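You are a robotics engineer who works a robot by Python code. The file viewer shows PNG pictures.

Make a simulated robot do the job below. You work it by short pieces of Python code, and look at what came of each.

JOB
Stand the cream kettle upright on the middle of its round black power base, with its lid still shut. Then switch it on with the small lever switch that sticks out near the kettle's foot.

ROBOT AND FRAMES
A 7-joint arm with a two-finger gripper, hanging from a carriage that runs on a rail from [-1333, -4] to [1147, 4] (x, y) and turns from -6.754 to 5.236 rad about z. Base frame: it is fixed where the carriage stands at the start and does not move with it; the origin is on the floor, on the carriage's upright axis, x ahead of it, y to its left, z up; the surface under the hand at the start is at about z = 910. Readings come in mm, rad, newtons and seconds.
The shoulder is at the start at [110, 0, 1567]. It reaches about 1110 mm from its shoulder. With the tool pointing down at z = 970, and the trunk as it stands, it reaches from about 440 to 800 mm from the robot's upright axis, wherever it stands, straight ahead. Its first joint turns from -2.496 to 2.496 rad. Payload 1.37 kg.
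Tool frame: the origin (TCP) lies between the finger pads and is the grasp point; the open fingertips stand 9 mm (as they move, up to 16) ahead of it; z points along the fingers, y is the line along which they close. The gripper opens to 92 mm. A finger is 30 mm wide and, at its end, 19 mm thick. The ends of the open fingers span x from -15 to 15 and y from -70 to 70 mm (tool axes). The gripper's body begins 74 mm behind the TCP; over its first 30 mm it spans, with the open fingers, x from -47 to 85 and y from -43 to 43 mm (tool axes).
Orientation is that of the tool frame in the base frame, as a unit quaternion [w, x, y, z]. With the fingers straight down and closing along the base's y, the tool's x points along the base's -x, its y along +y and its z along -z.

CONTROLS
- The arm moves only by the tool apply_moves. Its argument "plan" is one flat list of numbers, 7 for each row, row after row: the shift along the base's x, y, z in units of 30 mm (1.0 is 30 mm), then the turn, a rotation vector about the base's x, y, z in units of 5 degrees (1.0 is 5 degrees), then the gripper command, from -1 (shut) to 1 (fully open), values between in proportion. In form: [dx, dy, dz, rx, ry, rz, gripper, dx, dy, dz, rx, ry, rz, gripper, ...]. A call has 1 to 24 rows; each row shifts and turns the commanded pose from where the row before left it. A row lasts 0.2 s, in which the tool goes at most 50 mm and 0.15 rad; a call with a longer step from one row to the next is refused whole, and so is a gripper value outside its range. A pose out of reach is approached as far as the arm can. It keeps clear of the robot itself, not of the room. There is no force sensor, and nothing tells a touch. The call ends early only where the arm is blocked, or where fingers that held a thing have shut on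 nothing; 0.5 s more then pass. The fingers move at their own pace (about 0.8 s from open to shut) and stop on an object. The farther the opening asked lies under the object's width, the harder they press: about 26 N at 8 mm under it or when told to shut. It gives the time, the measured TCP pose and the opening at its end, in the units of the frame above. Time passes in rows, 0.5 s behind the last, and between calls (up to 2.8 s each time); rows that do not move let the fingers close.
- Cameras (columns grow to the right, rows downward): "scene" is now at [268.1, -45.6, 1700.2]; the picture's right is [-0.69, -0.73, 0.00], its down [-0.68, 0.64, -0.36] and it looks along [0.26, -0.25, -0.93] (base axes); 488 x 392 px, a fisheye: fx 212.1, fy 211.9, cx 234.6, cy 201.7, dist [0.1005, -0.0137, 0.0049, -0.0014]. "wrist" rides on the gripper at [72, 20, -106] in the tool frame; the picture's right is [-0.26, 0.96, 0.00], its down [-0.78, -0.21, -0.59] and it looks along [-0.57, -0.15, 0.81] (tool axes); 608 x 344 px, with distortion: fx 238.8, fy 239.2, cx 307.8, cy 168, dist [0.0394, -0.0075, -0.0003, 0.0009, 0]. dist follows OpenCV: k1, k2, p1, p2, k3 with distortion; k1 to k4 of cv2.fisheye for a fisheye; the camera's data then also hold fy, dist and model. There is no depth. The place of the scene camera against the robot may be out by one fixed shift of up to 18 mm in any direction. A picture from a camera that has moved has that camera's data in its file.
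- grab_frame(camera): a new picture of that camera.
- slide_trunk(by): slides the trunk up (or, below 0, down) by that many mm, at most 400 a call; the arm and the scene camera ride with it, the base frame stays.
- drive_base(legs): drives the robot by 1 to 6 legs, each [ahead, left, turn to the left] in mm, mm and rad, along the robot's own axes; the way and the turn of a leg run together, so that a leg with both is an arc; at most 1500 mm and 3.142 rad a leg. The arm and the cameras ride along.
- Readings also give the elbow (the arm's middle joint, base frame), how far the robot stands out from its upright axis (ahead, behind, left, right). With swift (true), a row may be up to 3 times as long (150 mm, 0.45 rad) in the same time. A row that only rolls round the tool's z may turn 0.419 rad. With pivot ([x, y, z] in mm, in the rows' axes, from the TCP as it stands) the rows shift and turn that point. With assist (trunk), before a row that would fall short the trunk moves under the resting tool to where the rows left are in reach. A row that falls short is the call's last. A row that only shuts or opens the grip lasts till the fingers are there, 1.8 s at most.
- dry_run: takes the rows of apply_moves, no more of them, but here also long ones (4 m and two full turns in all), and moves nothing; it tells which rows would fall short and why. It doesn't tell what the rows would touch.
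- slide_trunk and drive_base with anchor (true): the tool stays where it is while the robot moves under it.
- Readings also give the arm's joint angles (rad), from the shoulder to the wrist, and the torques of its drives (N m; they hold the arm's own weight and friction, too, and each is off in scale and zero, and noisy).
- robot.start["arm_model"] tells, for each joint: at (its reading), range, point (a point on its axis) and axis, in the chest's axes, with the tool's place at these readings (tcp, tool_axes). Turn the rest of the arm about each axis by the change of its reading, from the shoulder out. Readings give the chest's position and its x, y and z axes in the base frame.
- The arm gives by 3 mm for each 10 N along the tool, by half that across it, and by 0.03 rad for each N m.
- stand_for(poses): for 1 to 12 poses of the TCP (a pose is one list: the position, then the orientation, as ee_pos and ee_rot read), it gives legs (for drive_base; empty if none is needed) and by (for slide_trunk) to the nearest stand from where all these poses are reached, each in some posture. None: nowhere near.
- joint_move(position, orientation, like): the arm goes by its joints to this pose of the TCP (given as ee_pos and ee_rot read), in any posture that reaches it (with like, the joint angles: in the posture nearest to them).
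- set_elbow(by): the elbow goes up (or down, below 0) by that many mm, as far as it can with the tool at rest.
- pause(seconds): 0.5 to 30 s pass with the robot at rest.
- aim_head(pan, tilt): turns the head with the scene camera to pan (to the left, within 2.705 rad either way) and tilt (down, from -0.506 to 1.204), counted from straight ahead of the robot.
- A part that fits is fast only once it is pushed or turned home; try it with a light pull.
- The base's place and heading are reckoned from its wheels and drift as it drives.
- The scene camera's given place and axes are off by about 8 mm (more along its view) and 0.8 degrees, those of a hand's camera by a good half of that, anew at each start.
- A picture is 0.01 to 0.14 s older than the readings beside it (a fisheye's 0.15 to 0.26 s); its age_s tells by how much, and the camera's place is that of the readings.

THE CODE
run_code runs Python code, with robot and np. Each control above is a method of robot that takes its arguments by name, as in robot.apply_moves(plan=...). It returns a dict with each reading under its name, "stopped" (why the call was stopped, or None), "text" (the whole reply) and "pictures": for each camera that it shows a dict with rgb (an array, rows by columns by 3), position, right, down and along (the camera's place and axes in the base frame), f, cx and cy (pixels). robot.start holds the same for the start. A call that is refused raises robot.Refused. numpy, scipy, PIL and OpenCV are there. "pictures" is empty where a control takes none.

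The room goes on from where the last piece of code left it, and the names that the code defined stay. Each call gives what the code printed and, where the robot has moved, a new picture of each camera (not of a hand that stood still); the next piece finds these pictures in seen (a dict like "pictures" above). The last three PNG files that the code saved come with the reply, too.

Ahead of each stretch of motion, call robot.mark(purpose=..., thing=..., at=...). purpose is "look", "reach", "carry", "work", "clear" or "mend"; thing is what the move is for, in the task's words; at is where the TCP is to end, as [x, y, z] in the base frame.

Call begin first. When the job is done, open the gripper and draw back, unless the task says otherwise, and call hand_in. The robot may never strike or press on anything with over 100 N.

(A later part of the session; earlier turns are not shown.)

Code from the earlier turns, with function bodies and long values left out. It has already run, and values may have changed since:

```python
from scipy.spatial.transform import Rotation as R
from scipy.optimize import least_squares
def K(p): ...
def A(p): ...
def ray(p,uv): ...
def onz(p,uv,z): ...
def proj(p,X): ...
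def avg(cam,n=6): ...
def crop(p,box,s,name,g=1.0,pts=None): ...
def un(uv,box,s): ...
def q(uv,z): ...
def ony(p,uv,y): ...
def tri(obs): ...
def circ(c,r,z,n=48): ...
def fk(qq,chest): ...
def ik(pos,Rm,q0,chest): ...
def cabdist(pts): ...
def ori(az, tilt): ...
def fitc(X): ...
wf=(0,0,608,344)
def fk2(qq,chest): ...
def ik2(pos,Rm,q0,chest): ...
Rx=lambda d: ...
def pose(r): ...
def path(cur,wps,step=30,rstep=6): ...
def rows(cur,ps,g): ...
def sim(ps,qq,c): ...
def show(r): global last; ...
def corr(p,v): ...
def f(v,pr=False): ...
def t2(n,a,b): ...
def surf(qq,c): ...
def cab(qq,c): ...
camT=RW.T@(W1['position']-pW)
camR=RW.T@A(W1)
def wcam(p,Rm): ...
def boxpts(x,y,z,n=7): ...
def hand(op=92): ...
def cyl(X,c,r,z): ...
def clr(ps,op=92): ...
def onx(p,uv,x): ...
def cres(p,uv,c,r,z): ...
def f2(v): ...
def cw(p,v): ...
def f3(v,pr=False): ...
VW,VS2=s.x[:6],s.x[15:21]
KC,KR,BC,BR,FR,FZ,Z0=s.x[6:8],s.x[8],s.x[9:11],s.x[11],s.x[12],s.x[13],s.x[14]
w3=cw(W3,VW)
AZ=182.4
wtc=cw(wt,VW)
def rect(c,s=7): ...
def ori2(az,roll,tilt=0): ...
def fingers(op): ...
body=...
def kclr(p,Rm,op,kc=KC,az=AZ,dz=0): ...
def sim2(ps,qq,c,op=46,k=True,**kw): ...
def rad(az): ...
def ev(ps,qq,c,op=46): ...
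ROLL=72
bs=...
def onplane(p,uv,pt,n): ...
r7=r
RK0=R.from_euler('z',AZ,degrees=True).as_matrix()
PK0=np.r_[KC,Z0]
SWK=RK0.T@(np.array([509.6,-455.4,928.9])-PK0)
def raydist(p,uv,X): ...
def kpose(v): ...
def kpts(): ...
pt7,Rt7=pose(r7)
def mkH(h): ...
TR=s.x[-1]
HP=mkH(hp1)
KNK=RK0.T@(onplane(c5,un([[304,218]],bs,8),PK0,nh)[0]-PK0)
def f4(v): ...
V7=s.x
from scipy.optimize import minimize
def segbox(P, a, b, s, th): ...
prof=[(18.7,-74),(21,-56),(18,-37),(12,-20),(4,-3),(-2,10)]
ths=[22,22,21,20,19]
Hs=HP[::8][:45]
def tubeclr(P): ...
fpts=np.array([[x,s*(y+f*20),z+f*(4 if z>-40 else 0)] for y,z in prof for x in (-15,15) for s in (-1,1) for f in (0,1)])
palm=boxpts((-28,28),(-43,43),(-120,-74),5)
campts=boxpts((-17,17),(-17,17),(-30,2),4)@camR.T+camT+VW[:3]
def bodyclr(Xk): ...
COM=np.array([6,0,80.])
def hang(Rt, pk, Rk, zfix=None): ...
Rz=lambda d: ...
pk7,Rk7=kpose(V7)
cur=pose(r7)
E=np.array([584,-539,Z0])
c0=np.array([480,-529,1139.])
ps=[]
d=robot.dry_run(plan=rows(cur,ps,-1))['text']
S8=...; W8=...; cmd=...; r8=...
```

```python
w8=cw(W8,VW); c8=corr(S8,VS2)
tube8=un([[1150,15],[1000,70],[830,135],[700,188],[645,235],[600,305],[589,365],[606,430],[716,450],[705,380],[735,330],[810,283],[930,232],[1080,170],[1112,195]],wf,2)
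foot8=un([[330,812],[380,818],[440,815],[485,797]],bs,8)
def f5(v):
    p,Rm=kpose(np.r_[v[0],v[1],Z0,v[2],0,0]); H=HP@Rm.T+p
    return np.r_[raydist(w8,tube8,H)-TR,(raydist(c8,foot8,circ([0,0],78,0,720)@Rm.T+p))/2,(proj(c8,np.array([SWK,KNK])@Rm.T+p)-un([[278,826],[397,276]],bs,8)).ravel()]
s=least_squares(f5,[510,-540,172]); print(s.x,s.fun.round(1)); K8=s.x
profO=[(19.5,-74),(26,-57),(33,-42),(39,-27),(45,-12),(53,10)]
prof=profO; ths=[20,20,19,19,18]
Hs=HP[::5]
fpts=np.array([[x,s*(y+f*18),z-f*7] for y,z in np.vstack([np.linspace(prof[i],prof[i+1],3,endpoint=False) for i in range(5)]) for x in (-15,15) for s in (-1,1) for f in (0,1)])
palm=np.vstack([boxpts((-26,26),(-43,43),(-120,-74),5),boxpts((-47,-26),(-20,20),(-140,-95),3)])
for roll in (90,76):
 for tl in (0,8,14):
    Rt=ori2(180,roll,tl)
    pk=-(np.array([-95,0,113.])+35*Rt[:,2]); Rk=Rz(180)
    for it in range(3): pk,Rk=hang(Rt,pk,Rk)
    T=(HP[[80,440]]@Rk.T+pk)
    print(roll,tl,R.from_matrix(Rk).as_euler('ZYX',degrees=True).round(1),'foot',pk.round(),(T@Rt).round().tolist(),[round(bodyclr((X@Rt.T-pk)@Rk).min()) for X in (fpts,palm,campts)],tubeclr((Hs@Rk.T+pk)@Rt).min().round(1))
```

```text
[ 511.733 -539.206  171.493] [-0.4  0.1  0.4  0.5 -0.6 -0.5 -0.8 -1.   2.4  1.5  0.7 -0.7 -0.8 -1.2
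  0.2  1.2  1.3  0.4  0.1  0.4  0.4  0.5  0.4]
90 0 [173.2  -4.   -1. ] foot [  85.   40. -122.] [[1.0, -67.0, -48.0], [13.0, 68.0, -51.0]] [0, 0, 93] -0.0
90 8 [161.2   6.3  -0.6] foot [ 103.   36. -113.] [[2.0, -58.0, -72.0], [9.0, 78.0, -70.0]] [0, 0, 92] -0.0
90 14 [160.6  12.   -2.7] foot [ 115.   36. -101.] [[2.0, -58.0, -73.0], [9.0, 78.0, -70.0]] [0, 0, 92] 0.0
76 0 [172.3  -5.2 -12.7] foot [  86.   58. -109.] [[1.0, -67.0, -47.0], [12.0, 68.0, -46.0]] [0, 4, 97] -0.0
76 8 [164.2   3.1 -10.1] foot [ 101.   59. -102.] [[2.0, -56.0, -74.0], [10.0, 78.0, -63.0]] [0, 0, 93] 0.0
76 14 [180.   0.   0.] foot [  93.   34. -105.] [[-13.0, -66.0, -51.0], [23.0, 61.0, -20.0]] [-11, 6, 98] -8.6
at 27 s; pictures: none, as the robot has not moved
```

```python
def fork(kc,az,depth,z0=Z0,tilt=-3.5,roll=87):
    Rm=ori2(az,roll,tilt); return (np.r_[kc,z0+114]+94*rad(az)+depth*Rm[:,2],Rm)
def cnt(X):
    return np.hypot(np.maximum(X[:,1]+262,0),np.maximum(X[:,2]-912,0)).min()
def ev(ps,qq,c,op=46):
    E=[];Z=[];Cb=[];Jg=[]
    for p,Rm in ps:
        qq,e=ik2(p,Rm,np.array(qq),c); X=surf(qq,c); E.append(e); Z.append(cnt(X)); Cb.append(min(cab(qq,c)))
        X=np.vstack([X,np.vstack([fingers(op),body])@Rm.T+p]); Jg.append(min(cyl(X,(273,-572),62,1058),cyl(X,(328,-604),12,1058)))
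    return qq,f"err {max(E):.0f} counter {min(Z):.0f} cab {min(Cb)} jug {min(Jg):.0f} q {qq.round(2)}"
ch8=np.array(r8['chest position'])
out=(cmd[0]-60*cmd[1][:,2]+[3,0,1],cmd[1])
pre=fork(K8[:2],K8[2],-35); ins=fork(K8[:2],K8[2],36)
for dz in (0,100,180):
    c=ch8+[0,0,dz]; print('--',dz)
    qq,t=ev(path(cmd,[out,pre],40),r8['joint angles'],c); print('pre',t)
    midc=fork([505,-690],160,36,Z0+50,4)
    qq,t=ev(path(pre,[ins,fork(K8[:2],K8[2],36,Z0+50,4),midc],80),qq,c,92); print('mid',t)
    for dx in (280,380):
        c2=c+[dx,0,0]; q2,t=ev([midc],qq,c+[dx/2,0,0],92); q2,t=ev([midc],q2,c2,92); print(dx,'drive',t)
        q2,t=ev(path(midc,[fork(BC,128,36,Z0+50,4),fork(BC,128,36,FZ,4)],60,12),q2,c2,92); print(dx,'place',t)
        q2,t=ev([fork(BC,128,-35,FZ,0)],q2,c2,46); print(dx,'out',t)
        q2,t=ev(path(fork(BC,128,-35,FZ,0),[(np.r_[BC,965]+125*rad(69),ori2(159,40))],60,20),q2,c2,20); print(dx,'switch',t)
```

```text
-- 0
pre err 0 counter 65 cab 274 jug 77 q [ 0.67  0.2  -0.28  0.35 -1.84 -0.41 -0.59]
mid err 0 counter 40 cab 262 jug 11 q [ 0.84  0.4  -0.13  0.13 -1.57 -0.44 -0.1 ]
280 drive err 0 counter 0 cab 261 jug 11 q [ 1.19  0.19 -0.21  0.43 -1.27 -0.32 -0.93]
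280 place err 0 counter 0 cab 251 jug 18 q [ 1.1   0.35 -0.07  0.18 -1.57 -0.5  -0.13]
280 out err 0 counter 50 cab 286 jug 92 q [ 1.02  0.34 -0.09  0.19 -1.62 -0.53 -0.23]
280 switch err 0 counter 40 cab 197 jug 86 q [ 1.33  0.31 -0.32  0.33 -0.99 -0.58 -0.99]
380 drive err 0 counter 0 cab 268 jug 11 q [ 1.32  0.16 -0.16  0.49 -0.96 -0.32 -1.16]
380 place err 0 counter 0 cab 250 jug 18 q [ 1.21  0.29 -0.04  0.26 -1.48 -0.45 -0.32]
380 out err 0 counter 6 cab 282 jug 92 q [ 1.11  0.27 -0.06  0.29 -1.56 -0.49 -0.43]
380 switch err 0 counter 4 cab 207 jug 86 q [ 1.39  0.27 -0.29  0.41 -0.94 -0.59 -1.24]
-- 100
pre err 0 counter 71 cab 272 jug 77 q [ 0.66  0.18 -0.22  0.3  -1.83 -0.41 -0.3 ]
mid err 0 counter 62 cab 263 jug 11 q [ 0.76  0.41 -0.06  0.03 -1.62 -0.43  0.28]
280 drive err 0 counter 35 cab 257 jug 11 q [ 1.16  0.16 -0.14  0.39 -1.34 -0.3  -0.61]
280 place err 0 counter 53 cab 253 jug 18 q [ 1.07  0.36 -0.04  0.09 -1.57 -0.49  0.21]
280 out err 0 counter 92 cab 290 jug 92 q [ 0.99  0.34 -0.07  0.12 -1.58 -0.53  0.08]
280 switch err 0 counter 105 cab 188 jug 86 q [ 1.37  0.27 -0.32  0.3  -0.98 -0.51 -0.87]
380 drive err 0 counter 22 cab 259 jug 11 q [ 1.29  0.12 -0.07  0.45 -1.02 -0.28 -0.81]
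380 place err 0 counter 37 cab 252 jug 18 q [ 1.15  0.28  0.    0.2  -1.5  -0.44 -0.02]
380 out err 0 counter 75 cab 288 jug 92 q [ 1.07  0.26 -0.02  0.24 -1.54 -0.48 -0.15]
380 switch err 0 counter 67 cab 198 jug 86 q [ 1.38  0.22 -0.25  0.38 -0.84 -0.53 -1.12]
-- 180
pre err 0 counter 76 cab 272 jug 77 q [ 0.64  0.19 -0.17  0.24 -1.82 -0.43 -0.04]
mid err 20 counter 71 cab 251 jug 11 q [ 0.73  0.42 -0.04 -0.04 -1.69 -0.41  0.54]
280 drive err 5 counter 118 cab 207 jug 11 q [ 0.27  0.57  0.63 -0.3  -2.7  -0.4   1.35]
280 place err 15 counter 88 cab 183 jug 18 q [ 1.09  0.4  -0.05 -0.03 -1.6  -0.48  0.57]
280 out err 9 counter 88 cab 247 jug 92 q [ 0.98  0.4  -0.05 -0.03 -1.55 -0.52  0.5 ]
280 switch err 0 counter 114 cab 94 jug 86 q [ 1.29  0.61 -0.23 -0.3  -1.1  -0.19  0.49]
380 drive err 32 counter 100 cab 202 jug 11 q [ 0.4   0.54  0.63 -0.3  -2.82 -0.4   1.47]
380 place err 0 counter 78 cab 161 jug 18 q [ 0.95  0.45  0.13 -0.13 -1.7  -0.42  0.84]
380 out err 0 counter 83 cab 190 jug 92 q [ 0.77  0.48  0.18 -0.18 -1.67 -0.45  0.87]
380 switch err 0 counter 117 cab 116 jug 86 q [ 0.58  0.64  0.56 -0.3  -1.99 -0.15  0.45]
at 27 s; pictures: none, as the robot has not moved
```

```python
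p0=(cmd[0]+[2,0,0],cmd[1])
pa=[p0,(cmd[0]-4*cmd[1][:,2]+[3,0,0],cmd[1]),(cmd[0]-10*cmd[1][:,2]+[3,0,-1],cmd[1])]
out=(cmd[0]-62*cmd[1][:,2]+[4,0,-4],cmd[1])
pb=path(pa[-1],[out],18)
pre=fork(K8[:2],K8[2],-38)
pc=path(out,[pre],20)
ps=pa+pb+pc; g=[0]*(len(pa)+len(pb))+list(np.linspace(-0.1,-0.6,len(pc)))
hp=np.c_[HP[::3,0],HP[::3,2]+Z0]
sim2(ps,r8['joint angles'],ch8,46+46*np.array(g),True,kc=K8[:2],az=K8[2])
d=robot.dry_run(plan=rows(cmd,ps,g))['text']; print(d)
```

```text
[ 424. -552. 1081.] 0.0 [ 0.91  0.25 -0.42  0.39 -1.51 -0.4  -1.11] cab (267, 265) kettle (np.float64(7.6), np.float64(0.8)) jug 61 zmin 937.0
[ 425. -548. 1083.] 0.0 [ 0.9   0.25 -0.42  0.39 -1.52 -0.4  -1.12] cab (268, 266) kettle (np.float64(8.5), np.float64(0.0)) jug 65 zmin 937.0
[ 424. -542. 1083.] 0.0 [ 0.89  0.25 -0.43  0.39 -1.54 -0.4  -1.12] cab (272, 269) kettle (np.float64(8.6), np.float64(0.0)) jug 71 zmin 937.0
[ 424. -526. 1088.] 0.0 [ 0.85  0.24 -0.44  0.4  -1.57 -0.4  -1.14] cab (281, 275) kettle (np.float64(8.6), np.float64(0.0)) jug 78 zmin 936.0
[ 424. -509. 1092.] 0.0 [ 0.81  0.24 -0.44  0.41 -1.61 -0.41 -1.15] cab (290, 283) kettle (np.float64(7.4), np.float64(0.1)) jug 84 zmin 935.0
[ 424. -493. 1096.] 0.0 [ 0.77  0.23 -0.45  0.42 -1.64 -0.41 -1.17] cab (300, 291) kettle (np.float64(13.8), np.float64(4.2)) jug 92 zmin 935.0
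[ 424. -491. 1078.] 0.0 [ 0.74  0.22 -0.41  0.41 -1.69 -0.4  -1.04] cab (322, 316) kettle (np.float64(2.7), np.float64(3.2)) jug 90 zmin 921.0
[ 424. -490. 1060.] 0.0 [ 0.72  0.21 -0.37  0.4  -1.74 -0.39 -0.89] cab (345, 343) kettle (np.float64(2.4), np.float64(12.0)) jug 90 zmin 908.0
[ 424. -489. 1042.] 0.0 [ 0.69  0.2  -0.33  0.38 -1.79 -0.4  -0.74] cab (369, 370) kettle (np.float64(13.3), np.float64(12.4)) jug 90 zmin 893.0
[ 425. -488. 1024.] 0.0 [ 0.67  0.2  -0.29  0.35 -1.84 -0.41 -0.59] cab (393, 397) kettle (np.float64(17.9), np.float64(12.3)) jug 90 zmin 881.0
every row is in reach
at 27 s; pictures: scene, wrist
```

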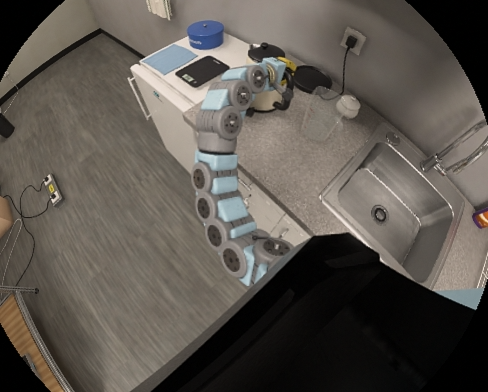

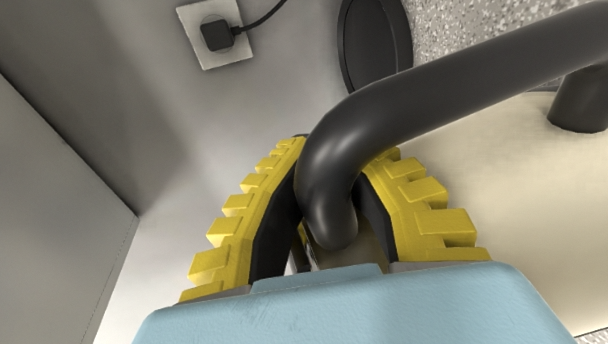

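```python
pa=[(cmd[0],cmd[1]),(cmd[0]-8*cmd[1][:,2]+[0,0,-1],cmd[1])]
out=(cmd[0]-70*cmd[1][:,2]+[1,0,-5],cmd[1])
pb=path(pa[-1],[out],18)
pre=fork(K8[:2],K8[2],-40)
pc=path(out,[pre],20)
ps=pa+pb+pc; g=[0]*(len(pa)+len(pb))+list(np.linspace(-0.1,-0.6,len(pc)))
print([tuple(map(float,kclr(p,Rm,46+46*gi,K8[:2],K8[2]))) for (p,Rm),gi in zip(ps,g)])
d=robot.dry_run(plan=rows(cmd,ps,g))['text']; print(d)
if d.startswith('every'):
    robot.mark(purpose='mend',thing='cream kettle',at=ins[0].round().tolist())
    r=robot.apply_moves(plan=rows(cmd,ps,g)); show(r); cmd=ps[-1]; r9=r
    print(pose(r)[0]-cmd[0],np.degrees(R.from_matrix(pose(r)[1]@cmd[1].T).as_rotvec()))
    W9=avg('wrist',4); S9=avg('scene',6); w9=cw(W9,VW)
    p,Rm=kpose(np.r_[K8[:2],Z0,K8[2],0,0]); X=kpts()@Rm.T+p
    crop(w9,wf,2,'a.png',0.7,X[(X-w9['position'])@w9['along']>40]); crop(S9,(215,10,380,160),7,'b.png',0.8)
    print(ev(path(cmd,[ins]),r['joint angles'],ch8))
```

```text
[(5.6, 2.8), (5.6, 2.8), (5.9, 2.3), (6.3, 2.1), (9.4, 5.0), (18.8, 11.7), (8.8, 7.5), (7.1, 15.2), (15.2, 14.3), (19.4, 12.9)]
every row is in reach
t: 30.2
ee_pos: [427.1, -486.9, 1023.7]
ee_rot: [-0.072, 0.031, 0.728, -0.681]
opening: 20.1
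joint angles: [0.604, 0.208, -0.23, 0.36, -1.747, -0.421, -0.611]
joint torques: [-0.42, 19.25, -0.14, 2.84, -1.69, 0.8, -0.07]
elbow: [310.7, -102.1, 937.9]
joints allow a turn about the tool's z of: [3.491, -2.618]
trunk travel left (down, up): [-178.0, 403.0]
robot x, y, heading: [-138.8, 0.3, -0.001]
stands out: [663.0, 140.0, 108.0, 507.0]
chest position: [-139.5, -1.4, 1260.2]
chest axes: [[1.0, -0.0001, 0.0], [0.0001, 1.0, 0.0], [0.0, 0.0, 1.0]]
head pan, tilt: [-0.757, 1.201]
fk [ 426.907 -488.433 1025.939] cab (391, 395)
[ 2.297 -1.087 -0.886] [0.568 0.007 0.222]
(array([ 0.73 ,  0.229, -0.202,  0.328, -1.651, -0.393, -0.571]), 'err 0 counter 37 cab 354 jug 59 q [ 0.73  0.23 -0.2   0.33 -1.65 -0.39 -0.57]')
at 30 s; pictures: scene, wrist, a.png, b.png
```

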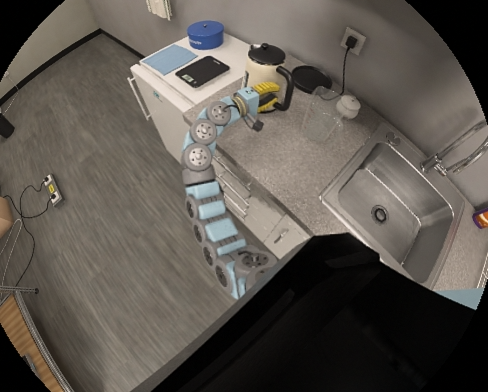

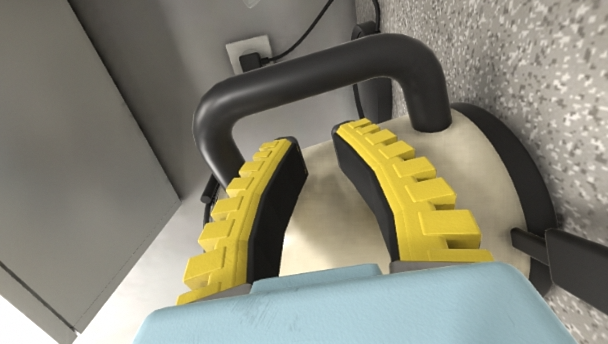

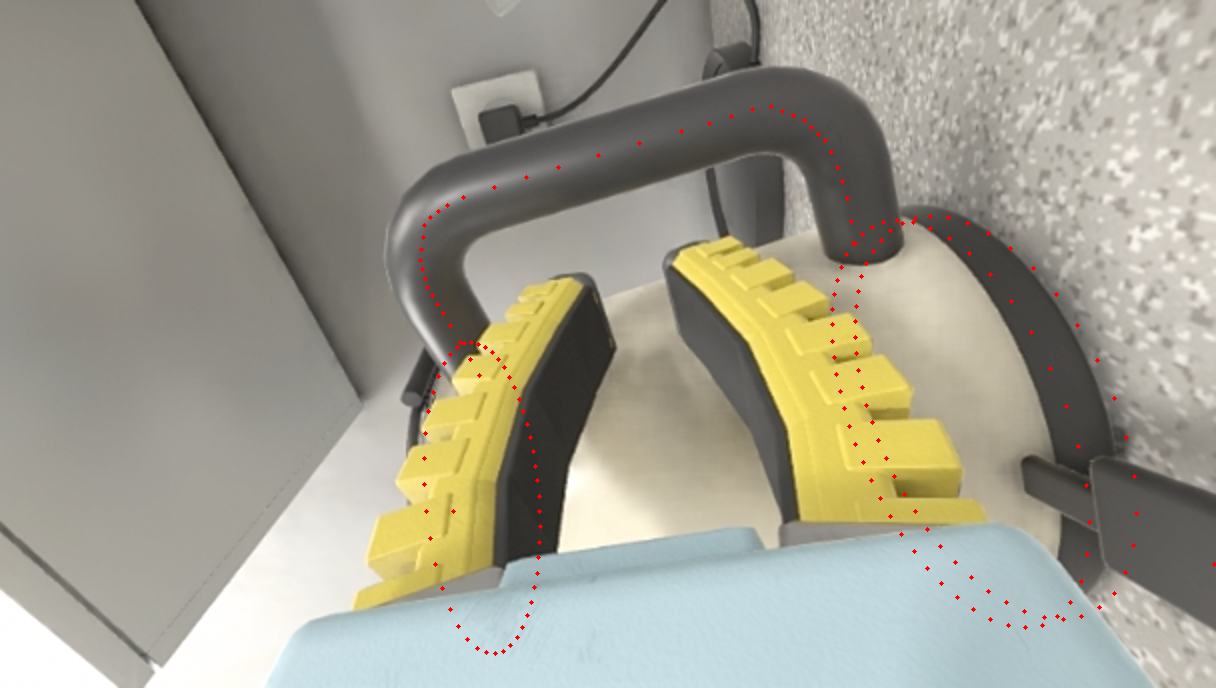

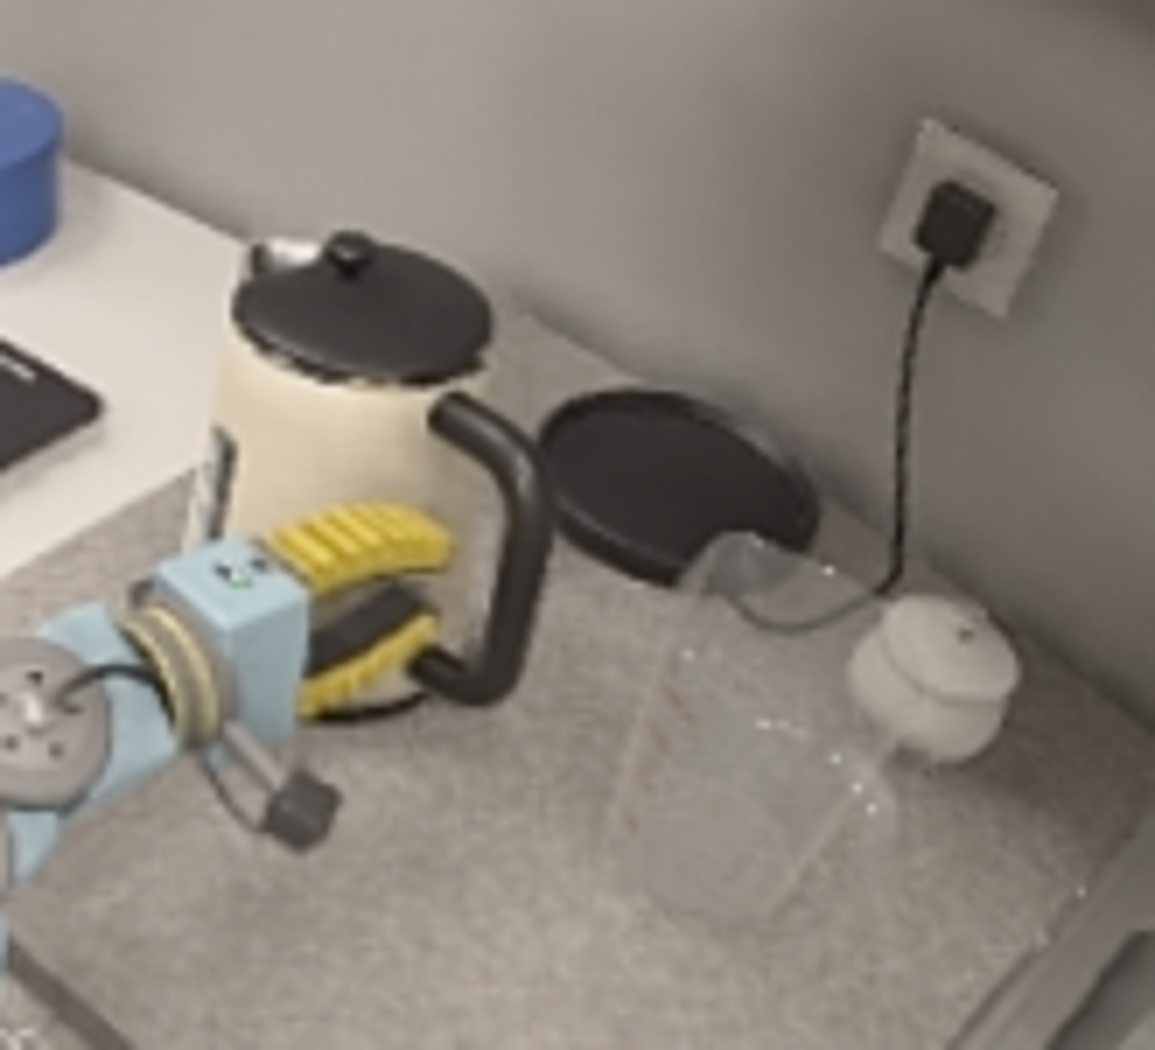

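```python
tube9=un([[425,340],[397,295],[386,245],[400,200],[440,165],[560,123],[700,82],[780,66],[840,85],[878,130],[893,180],[900,225],[485,312],[467,280],[464,255],[490,233],[600,198],[700,168],[770,153],[800,172],[815,210],[823,245]],wf,2)
foot9=un([[935,207],[990,228],[1040,280],[1085,355],[1110,430]],wf,2)
def f6(v):
    p,Rm=kpose(np.r_[v[0],v[1],Z0+v[3],v[2],0,0]); H=HP@Rm.T+p
    return np.r_[raydist(w9,tube9,H)-TR,cres(w9,foot9,v[:2],76.8,Z0+v[3])]
s=least_squares(f6,np.r_[K8,0]); print(s.x,s.fun.round(1)); K9=s.x
ins=fork(K9[:2],K9[2],38,Z0+K9[3]+3)
ins=(ins[0]+[-1.5,0,0],ins[1])
ps=path(cmd,[((cmd[0]+ins[0])/2*[1,1,0]+[0,0,ins[0][2]],ins[1],20),ins+(13,)]); n=len(ps)
g=[-0.6,-0.5]+[-0.2]*(n-3)+[0.2]+[0.55,0.75,0.9,1]; ps+=[ps[-1]]*4
print([tuple(map(float,kclr(p,Rm,46+46*gi,K9[:2],K9[2]))) for (p,Rm),gi in zip(ps,g)], ins[0])
print(robot.dry_run(plan=rows(cmd,ps,g))['text'])
```

```text
[ 510.554 -546.484  167.464   -1.551] [ 0.5 -0.  -0.  -1.5 -0.4  0.3 -0.1 -2.1 -1.1 -0.6 -0.4  0.5 -0.7 -0.5
 -0.  -0.4 -0.9 -1.4 -0.2 -0.3 -0.4 -0.7  0.8  1.  -0.1 -0.1  0. ]
[(6.8, 11.2), (6.1, 10.8), (6.0, 10.4), (5.3, 10.2), (4.4, 8.6), (1.1, 1.0), (-1.5, 1.0), (-3.3, 1.0), (-4.7, 1.0), (-5.7, 1.0)] [ 408.939 -563.098 1021.96 ]
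every row is in reach
at 30 s; pictures: scene, wrist
```

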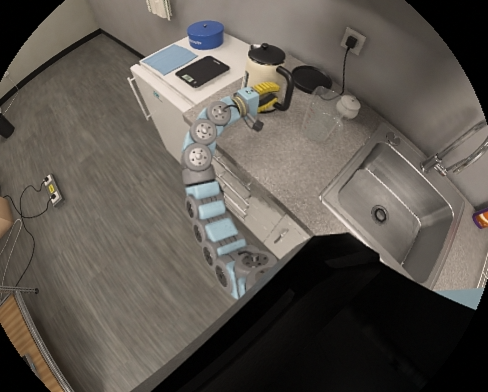

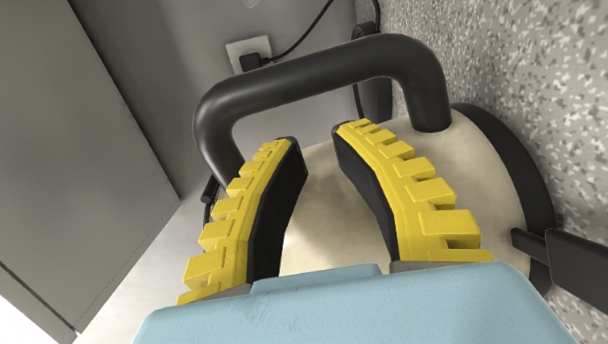

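```python
c9=corr(S9,VS2); b9=(215,10)
def f7(v):
    p,Rm=kpose(np.r_[v[0],v[1],Z0+v[3],v[2],0,0])
    return np.r_[f6(v),(proj(c9,KNK@Rm.T+p)-un([[349,246]],b9,7)).ravel(),cres(c9,un([[310,722],[370,719],[420,700]],b9,7),v[:2],78,Z0+v[3])/2,(v[2]-171.5)/1.0]
s=least_squares(f7,K9); print(s.x,s.fun.round(1)); K9=s.x
ins=fork(K9[:2],K9[2],38,Z0+3.5); ins=(ins[0]+[-1.5,0,0],ins[1])
ps=path(cmd,[((cmd[0]+ins[0])/2*[1,1,0]+[0,0,ins[0][2]],ins[1],20),ins+(13,)]); n=len(ps)
g=[-0.6,-0.5]+[-0.3]*(n-3)+[0.0]+[0.4,0.65,0.85,1]; ps+=[ps[-1]]*4
robot.mark(purpose='mend',thing='cream kettle',at=ins[0].round().tolist())
r=robot.apply_moves(plan=rows(cmd,ps,g)); show(r); cmd=ps[-1]; r10=r
print(pose(r)[0]-cmd[0],np.degrees(R.from_matrix(pose(r)[1]@cmd[1].T).as_rotvec()),cnt(surf(r['joint angles'],ch8)))
W10=avg('wrist',4); S10=avg('scene',6)
crop(W10,wf,2,'a.png',0.7); crop(S10,(215,10,380,160),7,'b.png',0.8)
```

```text
[ 511.313 -544.089  169.278   -1.412] [ 0.4  0.2  0.3 -1.4 -0.4  0.1 -0.2 -2.1 -0.7 -0.   0.1  0.8 -0.6 -0.6
 -0.1 -0.  -0.5 -1.  -0.2 -0.7 -0.8 -1.   2.   1.4 -0.5 -1.2 -1.6  1.5
 -0.3  2.2  0.7 -0.5 -2.2]
t: 42.2
ee_pos: [411.2, -564.2, 1022.0]
ee_rot: [-0.082, 0.046, 0.724, -0.683]
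opening: 83.8
joint angles: [0.707, 0.239, -0.178, 0.318, -1.632, -0.408, -0.541]
joint torques: [0.69, 27.82, 2.48, 9.48, -2.89, 1.21, -0.16]
elbow: [305.1, -169.9, 950.9]
joints allow a turn about the tool's z of: [3.491, -2.618]
trunk travel left (down, up): [-178.0, 403.0]
robot x, y, heading: [-138.8, 0.3, -0.001]
stands out: [653.0, 140.0, 109.0, 580.0]
chest position: [-139.6, -1.1, 1260.2]
chest axes: [[1.0, -0.0001, -0.0001], [0.0001, 1.0, 0.0003], [0.0001, -0.0003, 1.0]]
head pan, tilt: [-0.757, 1.201]
fk [ 412.254 -564.932 1020.525] cab (352, 364)
[ 0.925 -0.336 -2.011] [-0.006 -0.298  0.408] 38.431146396077665
at 44 s; pictures: scene, wrist, a.png, b.png
```

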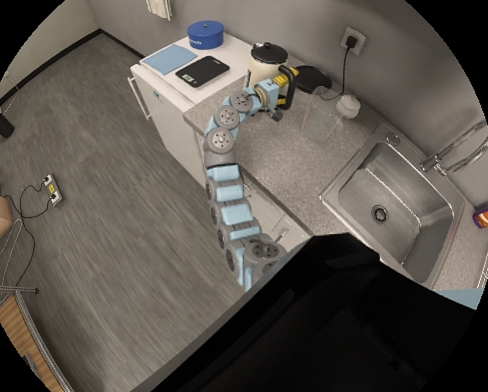

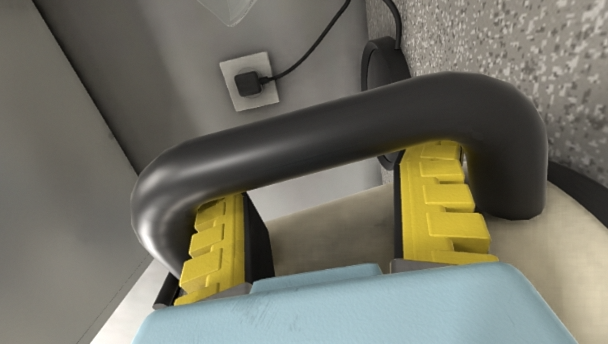

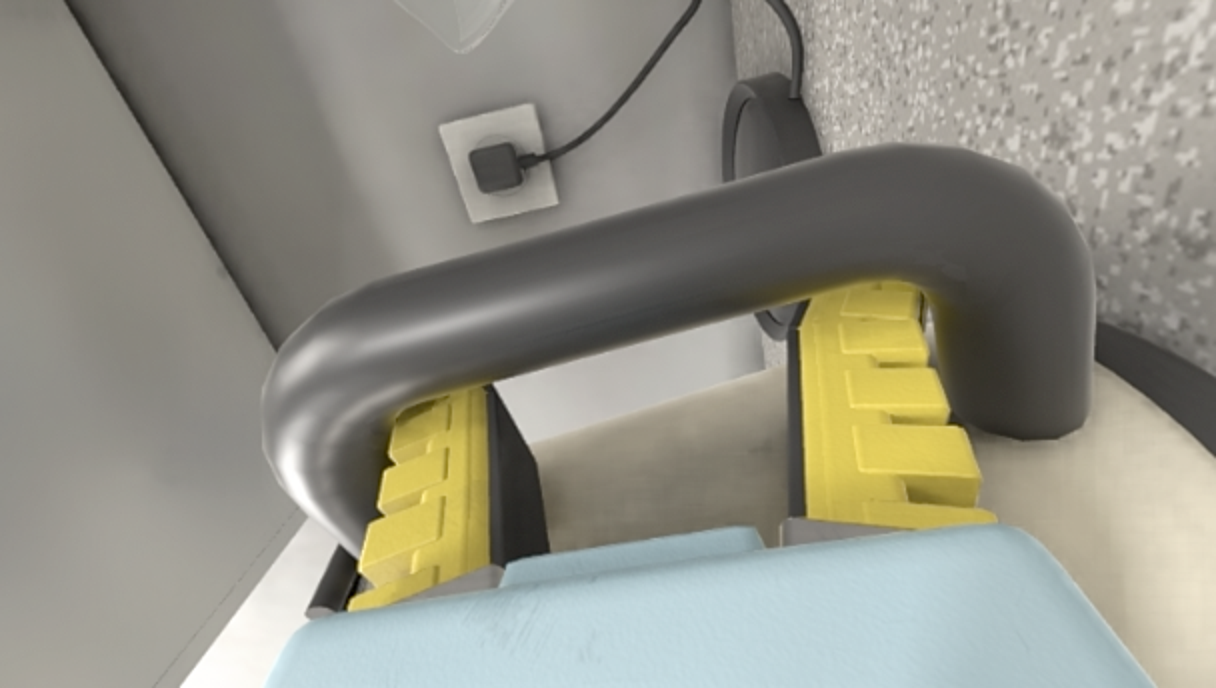

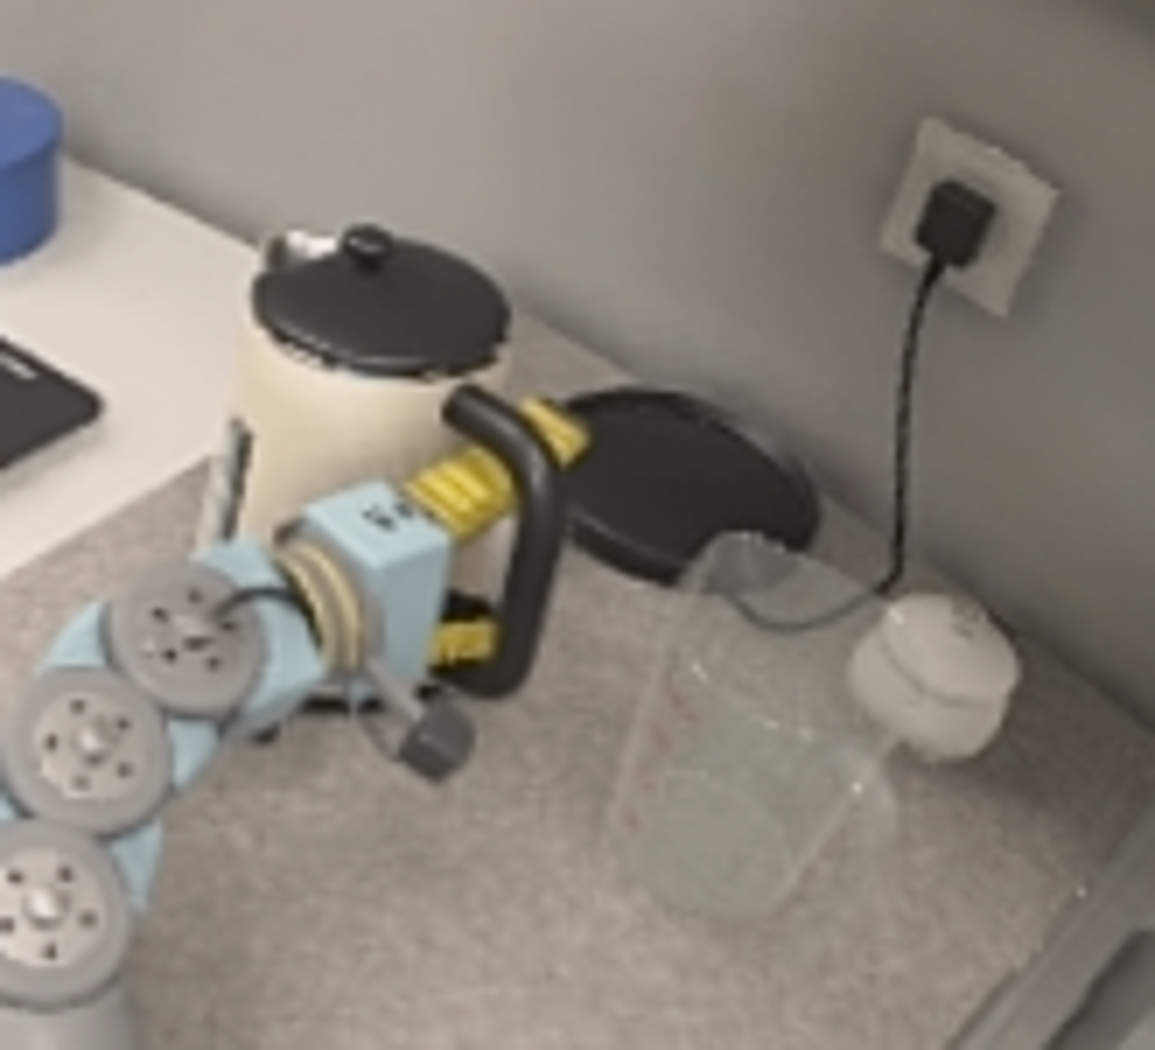

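```python
robot.mark(purpose='carry',thing='cream kettle',at=[365,-745,1040])
Rl=ori2(K9[2],87,0)
ps=path(cmd,[(cmd[0]+[0,0,12],ori2(K9[2],87,-1.5),4),(cmd[0]+[0,0,32],Rl,7)])
r=robot.apply_moves(plan=rows(cmd,ps,1)); show(r); cmd=ps[-1]; r11=r
print(pose(r)[0]-cmd[0],np.degrees(R.from_matrix(pose(r)[1]@cmd[1].T).as_rotvec()),cnt(surf(r['joint angles'],ch8)))
W11=avg('wrist',4); S11=avg('scene',6)
crop(W11,wf,2,'a.png',0.7); crop(S11,(215,10,380,160),7,'b.png',0.8)
```

```text
t: 45.4
ee_pos: [411.0, -565.3, 1053.4]
ee_rot: [-0.072, 0.057, 0.722, -0.686]
opening: 88.4
joint angles: [0.703, 0.251, -0.182, 0.328, -1.62, -0.412, -0.583]
joint torques: [-0.48, 43.37, 1.84, 21.14, -3.79, 5.56, 0.71]
elbow: [314.0, -170.3, 965.9]
joints allow a turn about the tool's z of: [3.491, -2.618]
trunk travel left (down, up): [-178.0, 403.0]
robot x, y, heading: [-138.8, 0.3, -0.001]
stands out: [655.0, 141.0, 110.0, 580.0]
chest position: [-140.0, 1.1, 1261.7]
chest axes: [[1.0, -0.0001, -0.0008], [0.0001, 1.0, 0.0007], [0.0008, -0.0007, 1.0]]
head pan, tilt: [-0.757, 1.201]
fk [ 412.822 -563.377 1055.218] cab (324, 335)
[ 0.725 -1.436 -2.611] [0.069 1.489 0.291] 48.496320350754594
at 45 s; pictures: scene, wrist, a.png, b.png
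```

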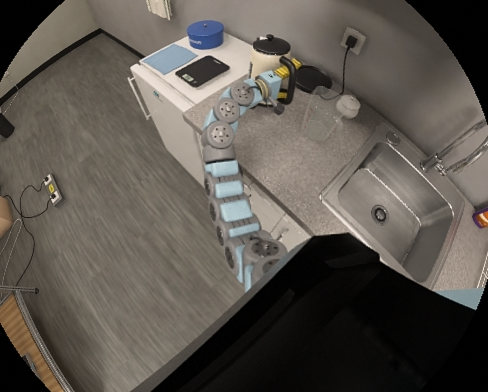

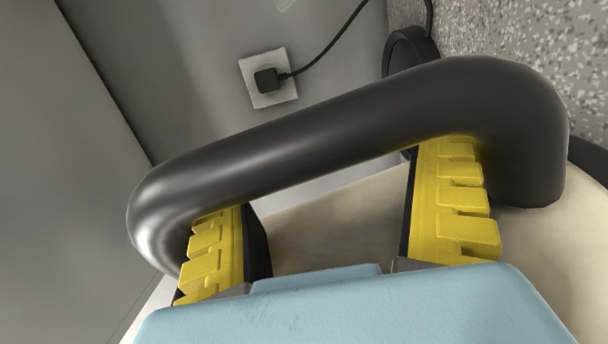

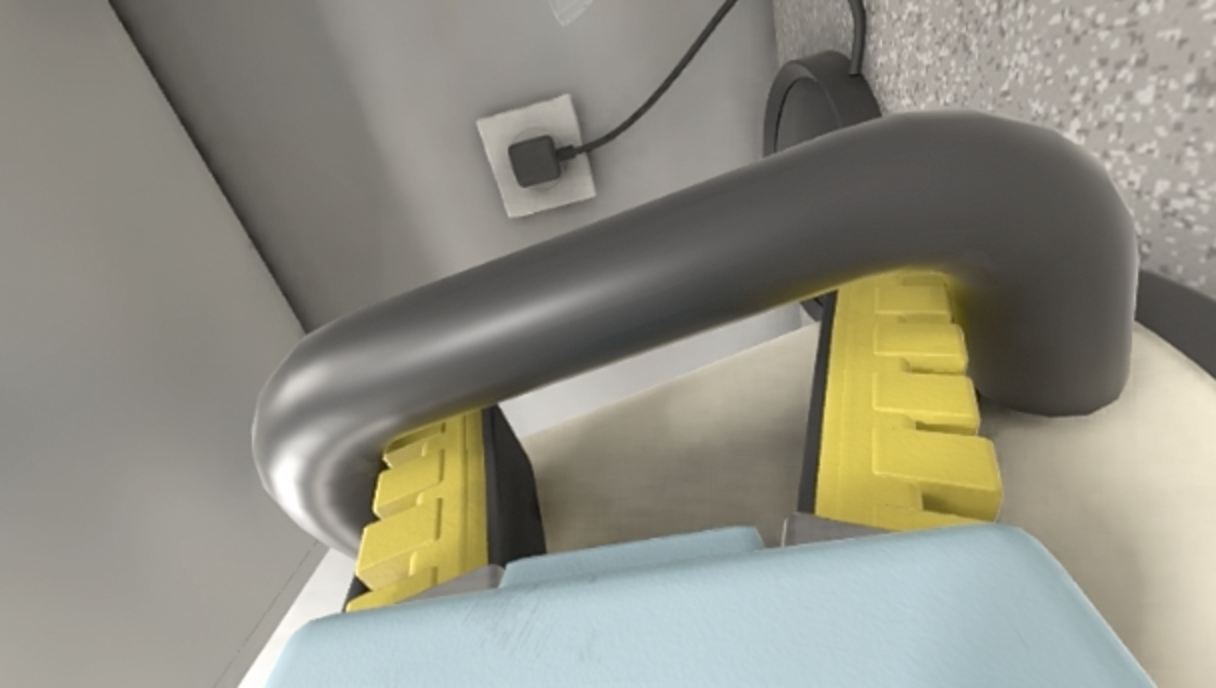

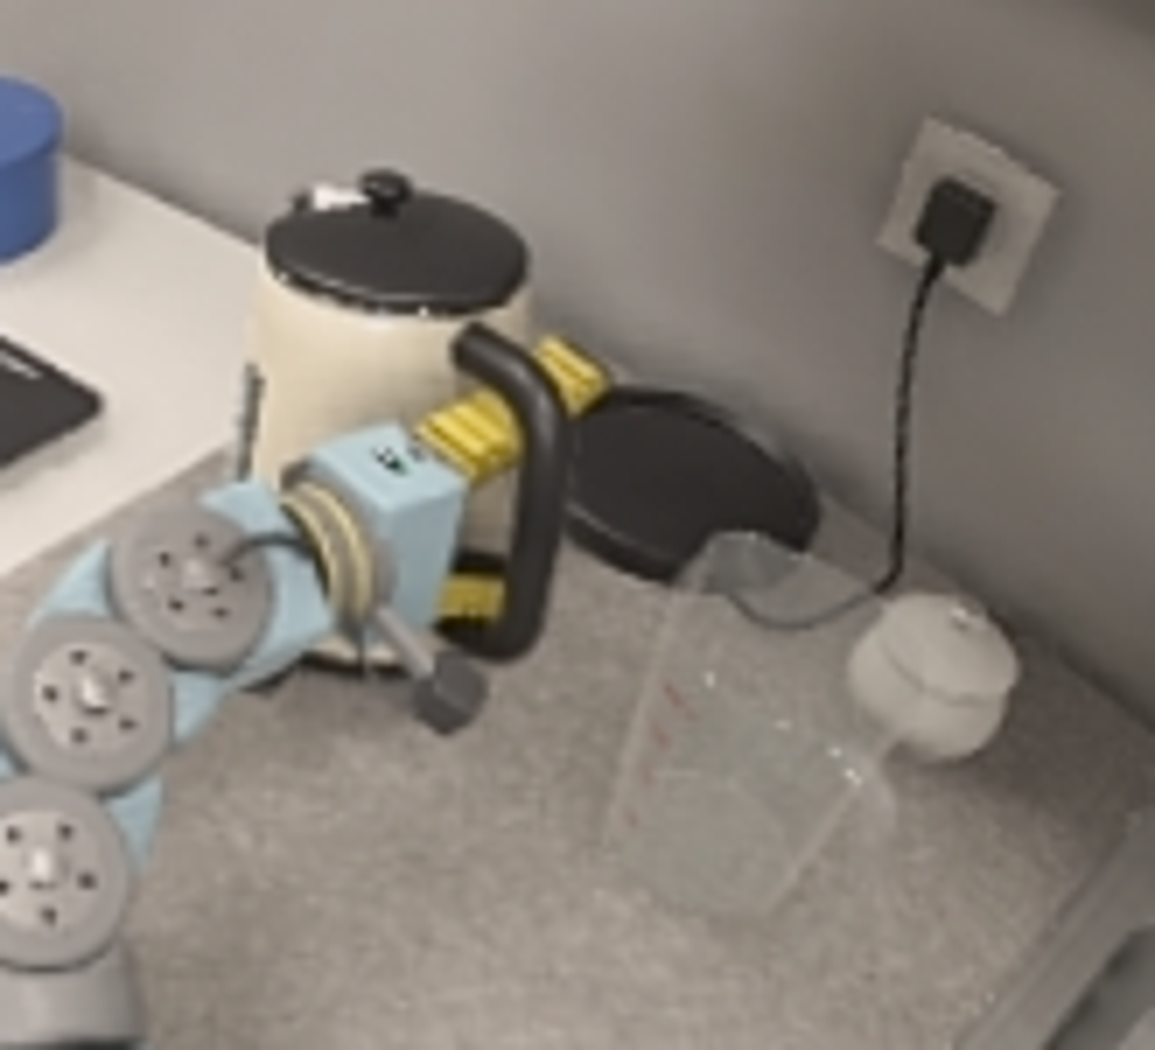

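```python
w11=cw(W11,VW); c11=corr(S11,VS2)
lid9=un([[233,300],[250,335],[300,366],[380,384],[440,377],[480,355],[492,320],[470,278],[420,250]],b9,7)
for z in (1100,1104,1108): print(z,fitc(onz(c9,lid9,z)))
lid11=un([[266,245],[290,277],[340,302],[420,314],[480,303],[520,280],[528,255],[505,218],[450,192]],b9,7)
tube11=un([[300,520],[262,475],[254,420],[275,365],[320,325],[450,272],[600,220],[760,160],[890,115],[970,111],[1050,128],[1110,175],[1137,250],[1132,340],[365,520],[375,470],[420,430],[520,395],[660,345],[800,298],[880,271],[940,272]],wf,2)
foot11=un([[1145,272],[1180,283],[1212,299]],wf,2); seam11=un([[1140,322],[1175,345],[1212,372]],wf,2)
wall11=un([[530,434],[660,383],[800,329]],wf,2)
footS11=un([[320,670],[370,677],[405,674]],b9,7)
zz=np.linspace(12,187,176); AXP=np.c_[0*zz,0*zz,zz]; AXR=np.interp(zz,[12,187],[77.5,64.5])
def wallres(p,uv,pk,Rk):
    d=ray(p,uv); V=AXP@Rk.T+pk-p['position']; return (np.linalg.norm(np.cross(d[:,None],V[None]),axis=2)-AXR).min(1)
p,Rm=kpose(np.r_[K9[:2],Z0,K9[2],0,0])
print('wall chk',wallres(w9,un([[610,297],[660,280],[750,248],[810,231]],wf,2),p,Rm),wallres(w3,un([[535,270],[565,440],[768,260],[797,420]],wf,2),PK0,RK0),wallres(c9,un([[222,380],[190,520]],b9,7),p,Rm))
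def f8(v):
    p,Rm=kpose(v); T=lambda X:X@Rm.T+p
    return np.r_[raydist(w11,tube11,T(HP))-TR,raydist(w11,foot11,T(circ([0,0],77,0,1440))),wallres(w11,wall11,p,Rm)/2,raydist(c11,lid11,T(circ([0,0],67,196,720)))/2,raydist(c11,footS11,T(circ([0,0],78,0,720)))/2,(proj(c11,T(KNK))-un([[385,184]],b9,7)).ravel()]
ss=[least_squares(f8,[x,y,z,a,t,ro]) for x,y,z,a,t,ro in [(500,-555,938,160,-2,0),(505,-550,935,163,0,0),(500,-560,940,156,-3,-2)]]
for s in ss: print(s.cost,s.x)
s=min(ss,key=lambda s:s.cost); print(s.fun.round(1)); V11=s.x
pk,Rk=kpose(s.x); X=kpts()@Rk.T+pk; print('lowest',X[X[:,2].argmin()],'up',Rk[:,2])
crop(w11,wf,2,'a.png',0.7,X[(X-w11['position'])@w11['along']>40]); crop(c11,(215,10,380,160),7,'b.png',0.8,X)
```

```text
1100 (array([ 516.328, -544.901,   62.131]), np.float64(3.148257157989846))
1104 (array([ 512.15 , -539.488,   61.489]), np.float64(3.115718762575021))
1108 (array([ 507.972, -534.076,   60.846]), np.float64(3.083180367130481))
wall chk [-0.019  1.074  3.502  3.308] [ 0.067 -4.478 -0.294 -3.299] [-1.701  4.056]
77.86276907200592 [ 497.448 -554.185  930.658  163.455   -4.577   -0.805]
77.86430050224244 [ 497.419 -554.149  930.658  163.455   -4.595   -0.815]
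77.86307388304682 [ 497.437 -554.167  930.656  163.458   -4.585   -0.81 ]
[ 0.3  0.1 -1.5  0.1  0.7  0.6 -0.3 -0.6 -1.4 -0.2  0.7  0.9  1.2  0.7
 -6.  -7.1  0.3  0.2 -0.6 -1.  -1.1 -2.3  0.2  0.2  0.7 -0.4  0.7  1.7
  2.4  0.8  0.2  0.1  1.7  4.1  4.1  0.3  1.2  0.6  0.8  1.3  0.8  0.1]
lowest [ 567.522 -585.485  924.424] up [ 0.072 -0.036  0.997]
at 45 s; pictures: a.png, b.png
```

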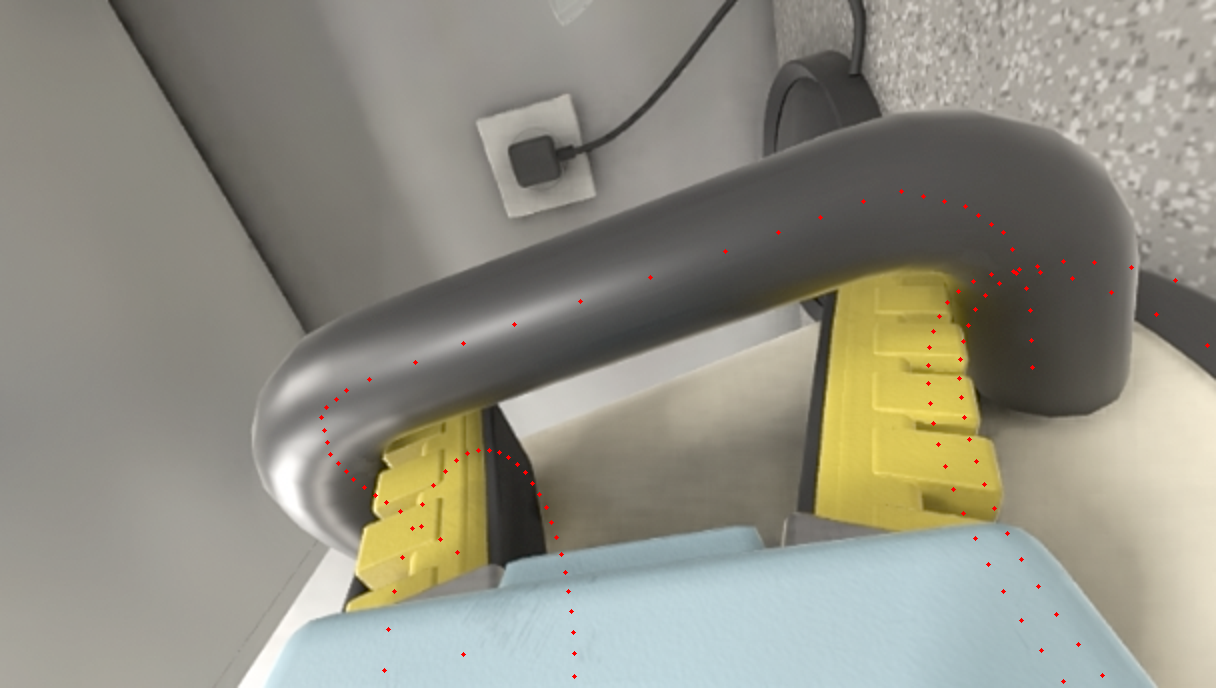

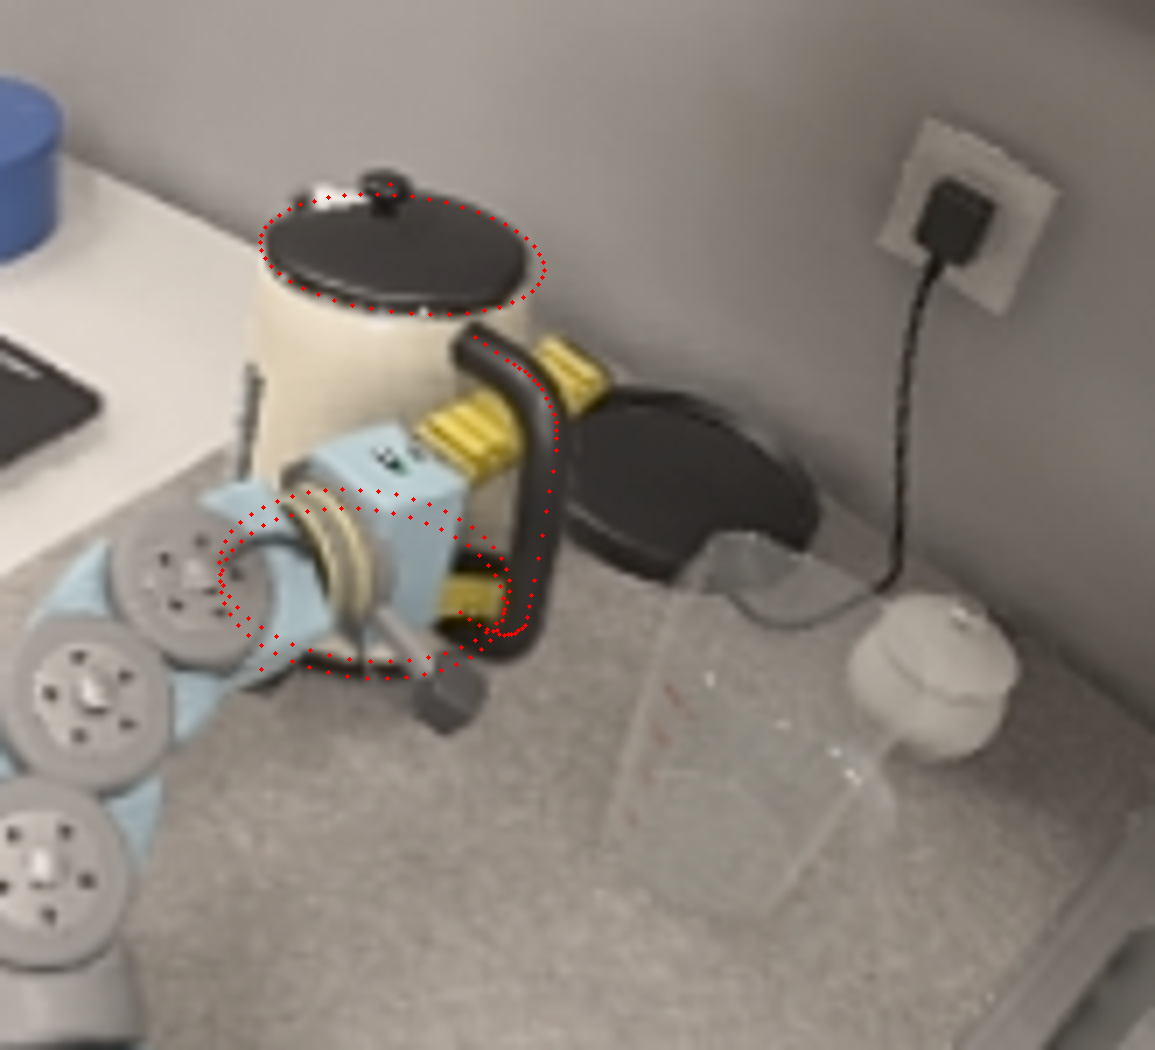

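```python
def kfit(w,c,D,v0,fixup=False):
    def f(v):
        p,Rm=kpose(v); T=lambda X:X@Rm.T+p; o=[]
        if 'tube' in D: o+=[raydist(w,D['tube'],T(HP))-TR]
        if 'foot' in D: o+=[raydist(w,D['foot'],T(circ([0,0],77,0,1440)))]
        if 'wall' in D: o+=[(wallres(w,D['wall'],p,Rm)-2)/2]
        if 'lid' in D: o+=[raydist(c,D['lid'],T(circ([0,0],62,194,720)))/2]
        if 'footS' in D: o+=[raydist(c,D['footS'],T(circ([0,0],78,0,720)))/2]
        if 'knob' in D: o+=[(proj(c,T(KNK))-D['knob']).ravel()]
        if 'sw' in D: o+=[(proj(c,T(SWK))-D['sw']).ravel()]
        if fixup: o+=[v[4:6]*30]
        return np.concatenate(o)
    rs=np.random.RandomState(0)
    s=min([least_squares(f,np.array(v0)+rs.randn(6)*[3,3,2,2,1,1]*(i>0)) for i in range(3)],key=lambda s:s.cost)
    print(s.x,'cost',round(s.cost,1),'up',kpose(s.x)[1][:,2]); return s.x
D11=dict(tube=np.delete(tube11,[14,15],0),foot=foot11,wall=wall11,lid=lid11,footS=footS11,knob=un([[385,184]],b9,7))
V11=kfit(w11,c11,D11,V11)
D10=dict(tube=un([[320,530],[278,482],[262,420],[275,355],[330,303],[400,272],[560,228],[720,183],[830,152],[920,142],[1000,158],[1060,200],[1090,260],[1092,360],[420,403],[520,373],[660,337],[780,303],[870,281],[920,287]],wf,2),
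 foot=un([[1105,323],[1160,345],[1212,378]],wf,2),wall=un([[535,441],[660,402],[780,367]],wf,2),
 lid=un([[253,298],[272,332],[320,360],[400,376],[460,369],[500,346],[511,315],[488,273],[435,245]],b9,7),footS=un([[320,710],[370,710],[415,700]],b9,7),knob=un([[366,240]],b9,7))
V10=kfit(cw(W10,VW),corr(S10,VS2),D10,[505,-552,908,165,0,0])
V10u=kfit(cw(W10,VW),corr(S10,VS2),D10,[505,-552,908,165,0,0],True)
```

```text
[ 498.662 -556.946  930.748  163.579   -3.679    0.292] cost 21.2 up [ 0.063 -0.013  0.998]
[ 510.618 -550.186  906.95   169.317   -0.25    -0.216] cost 12.8 up [ 0.004 -0.005  1.   ]
[ 510.982 -550.784  907.08   169.294   -0.002    0.001] cost 13.0 up [0. 0. 1.]
at 45 s; pictures: none, as the robot has not moved
```

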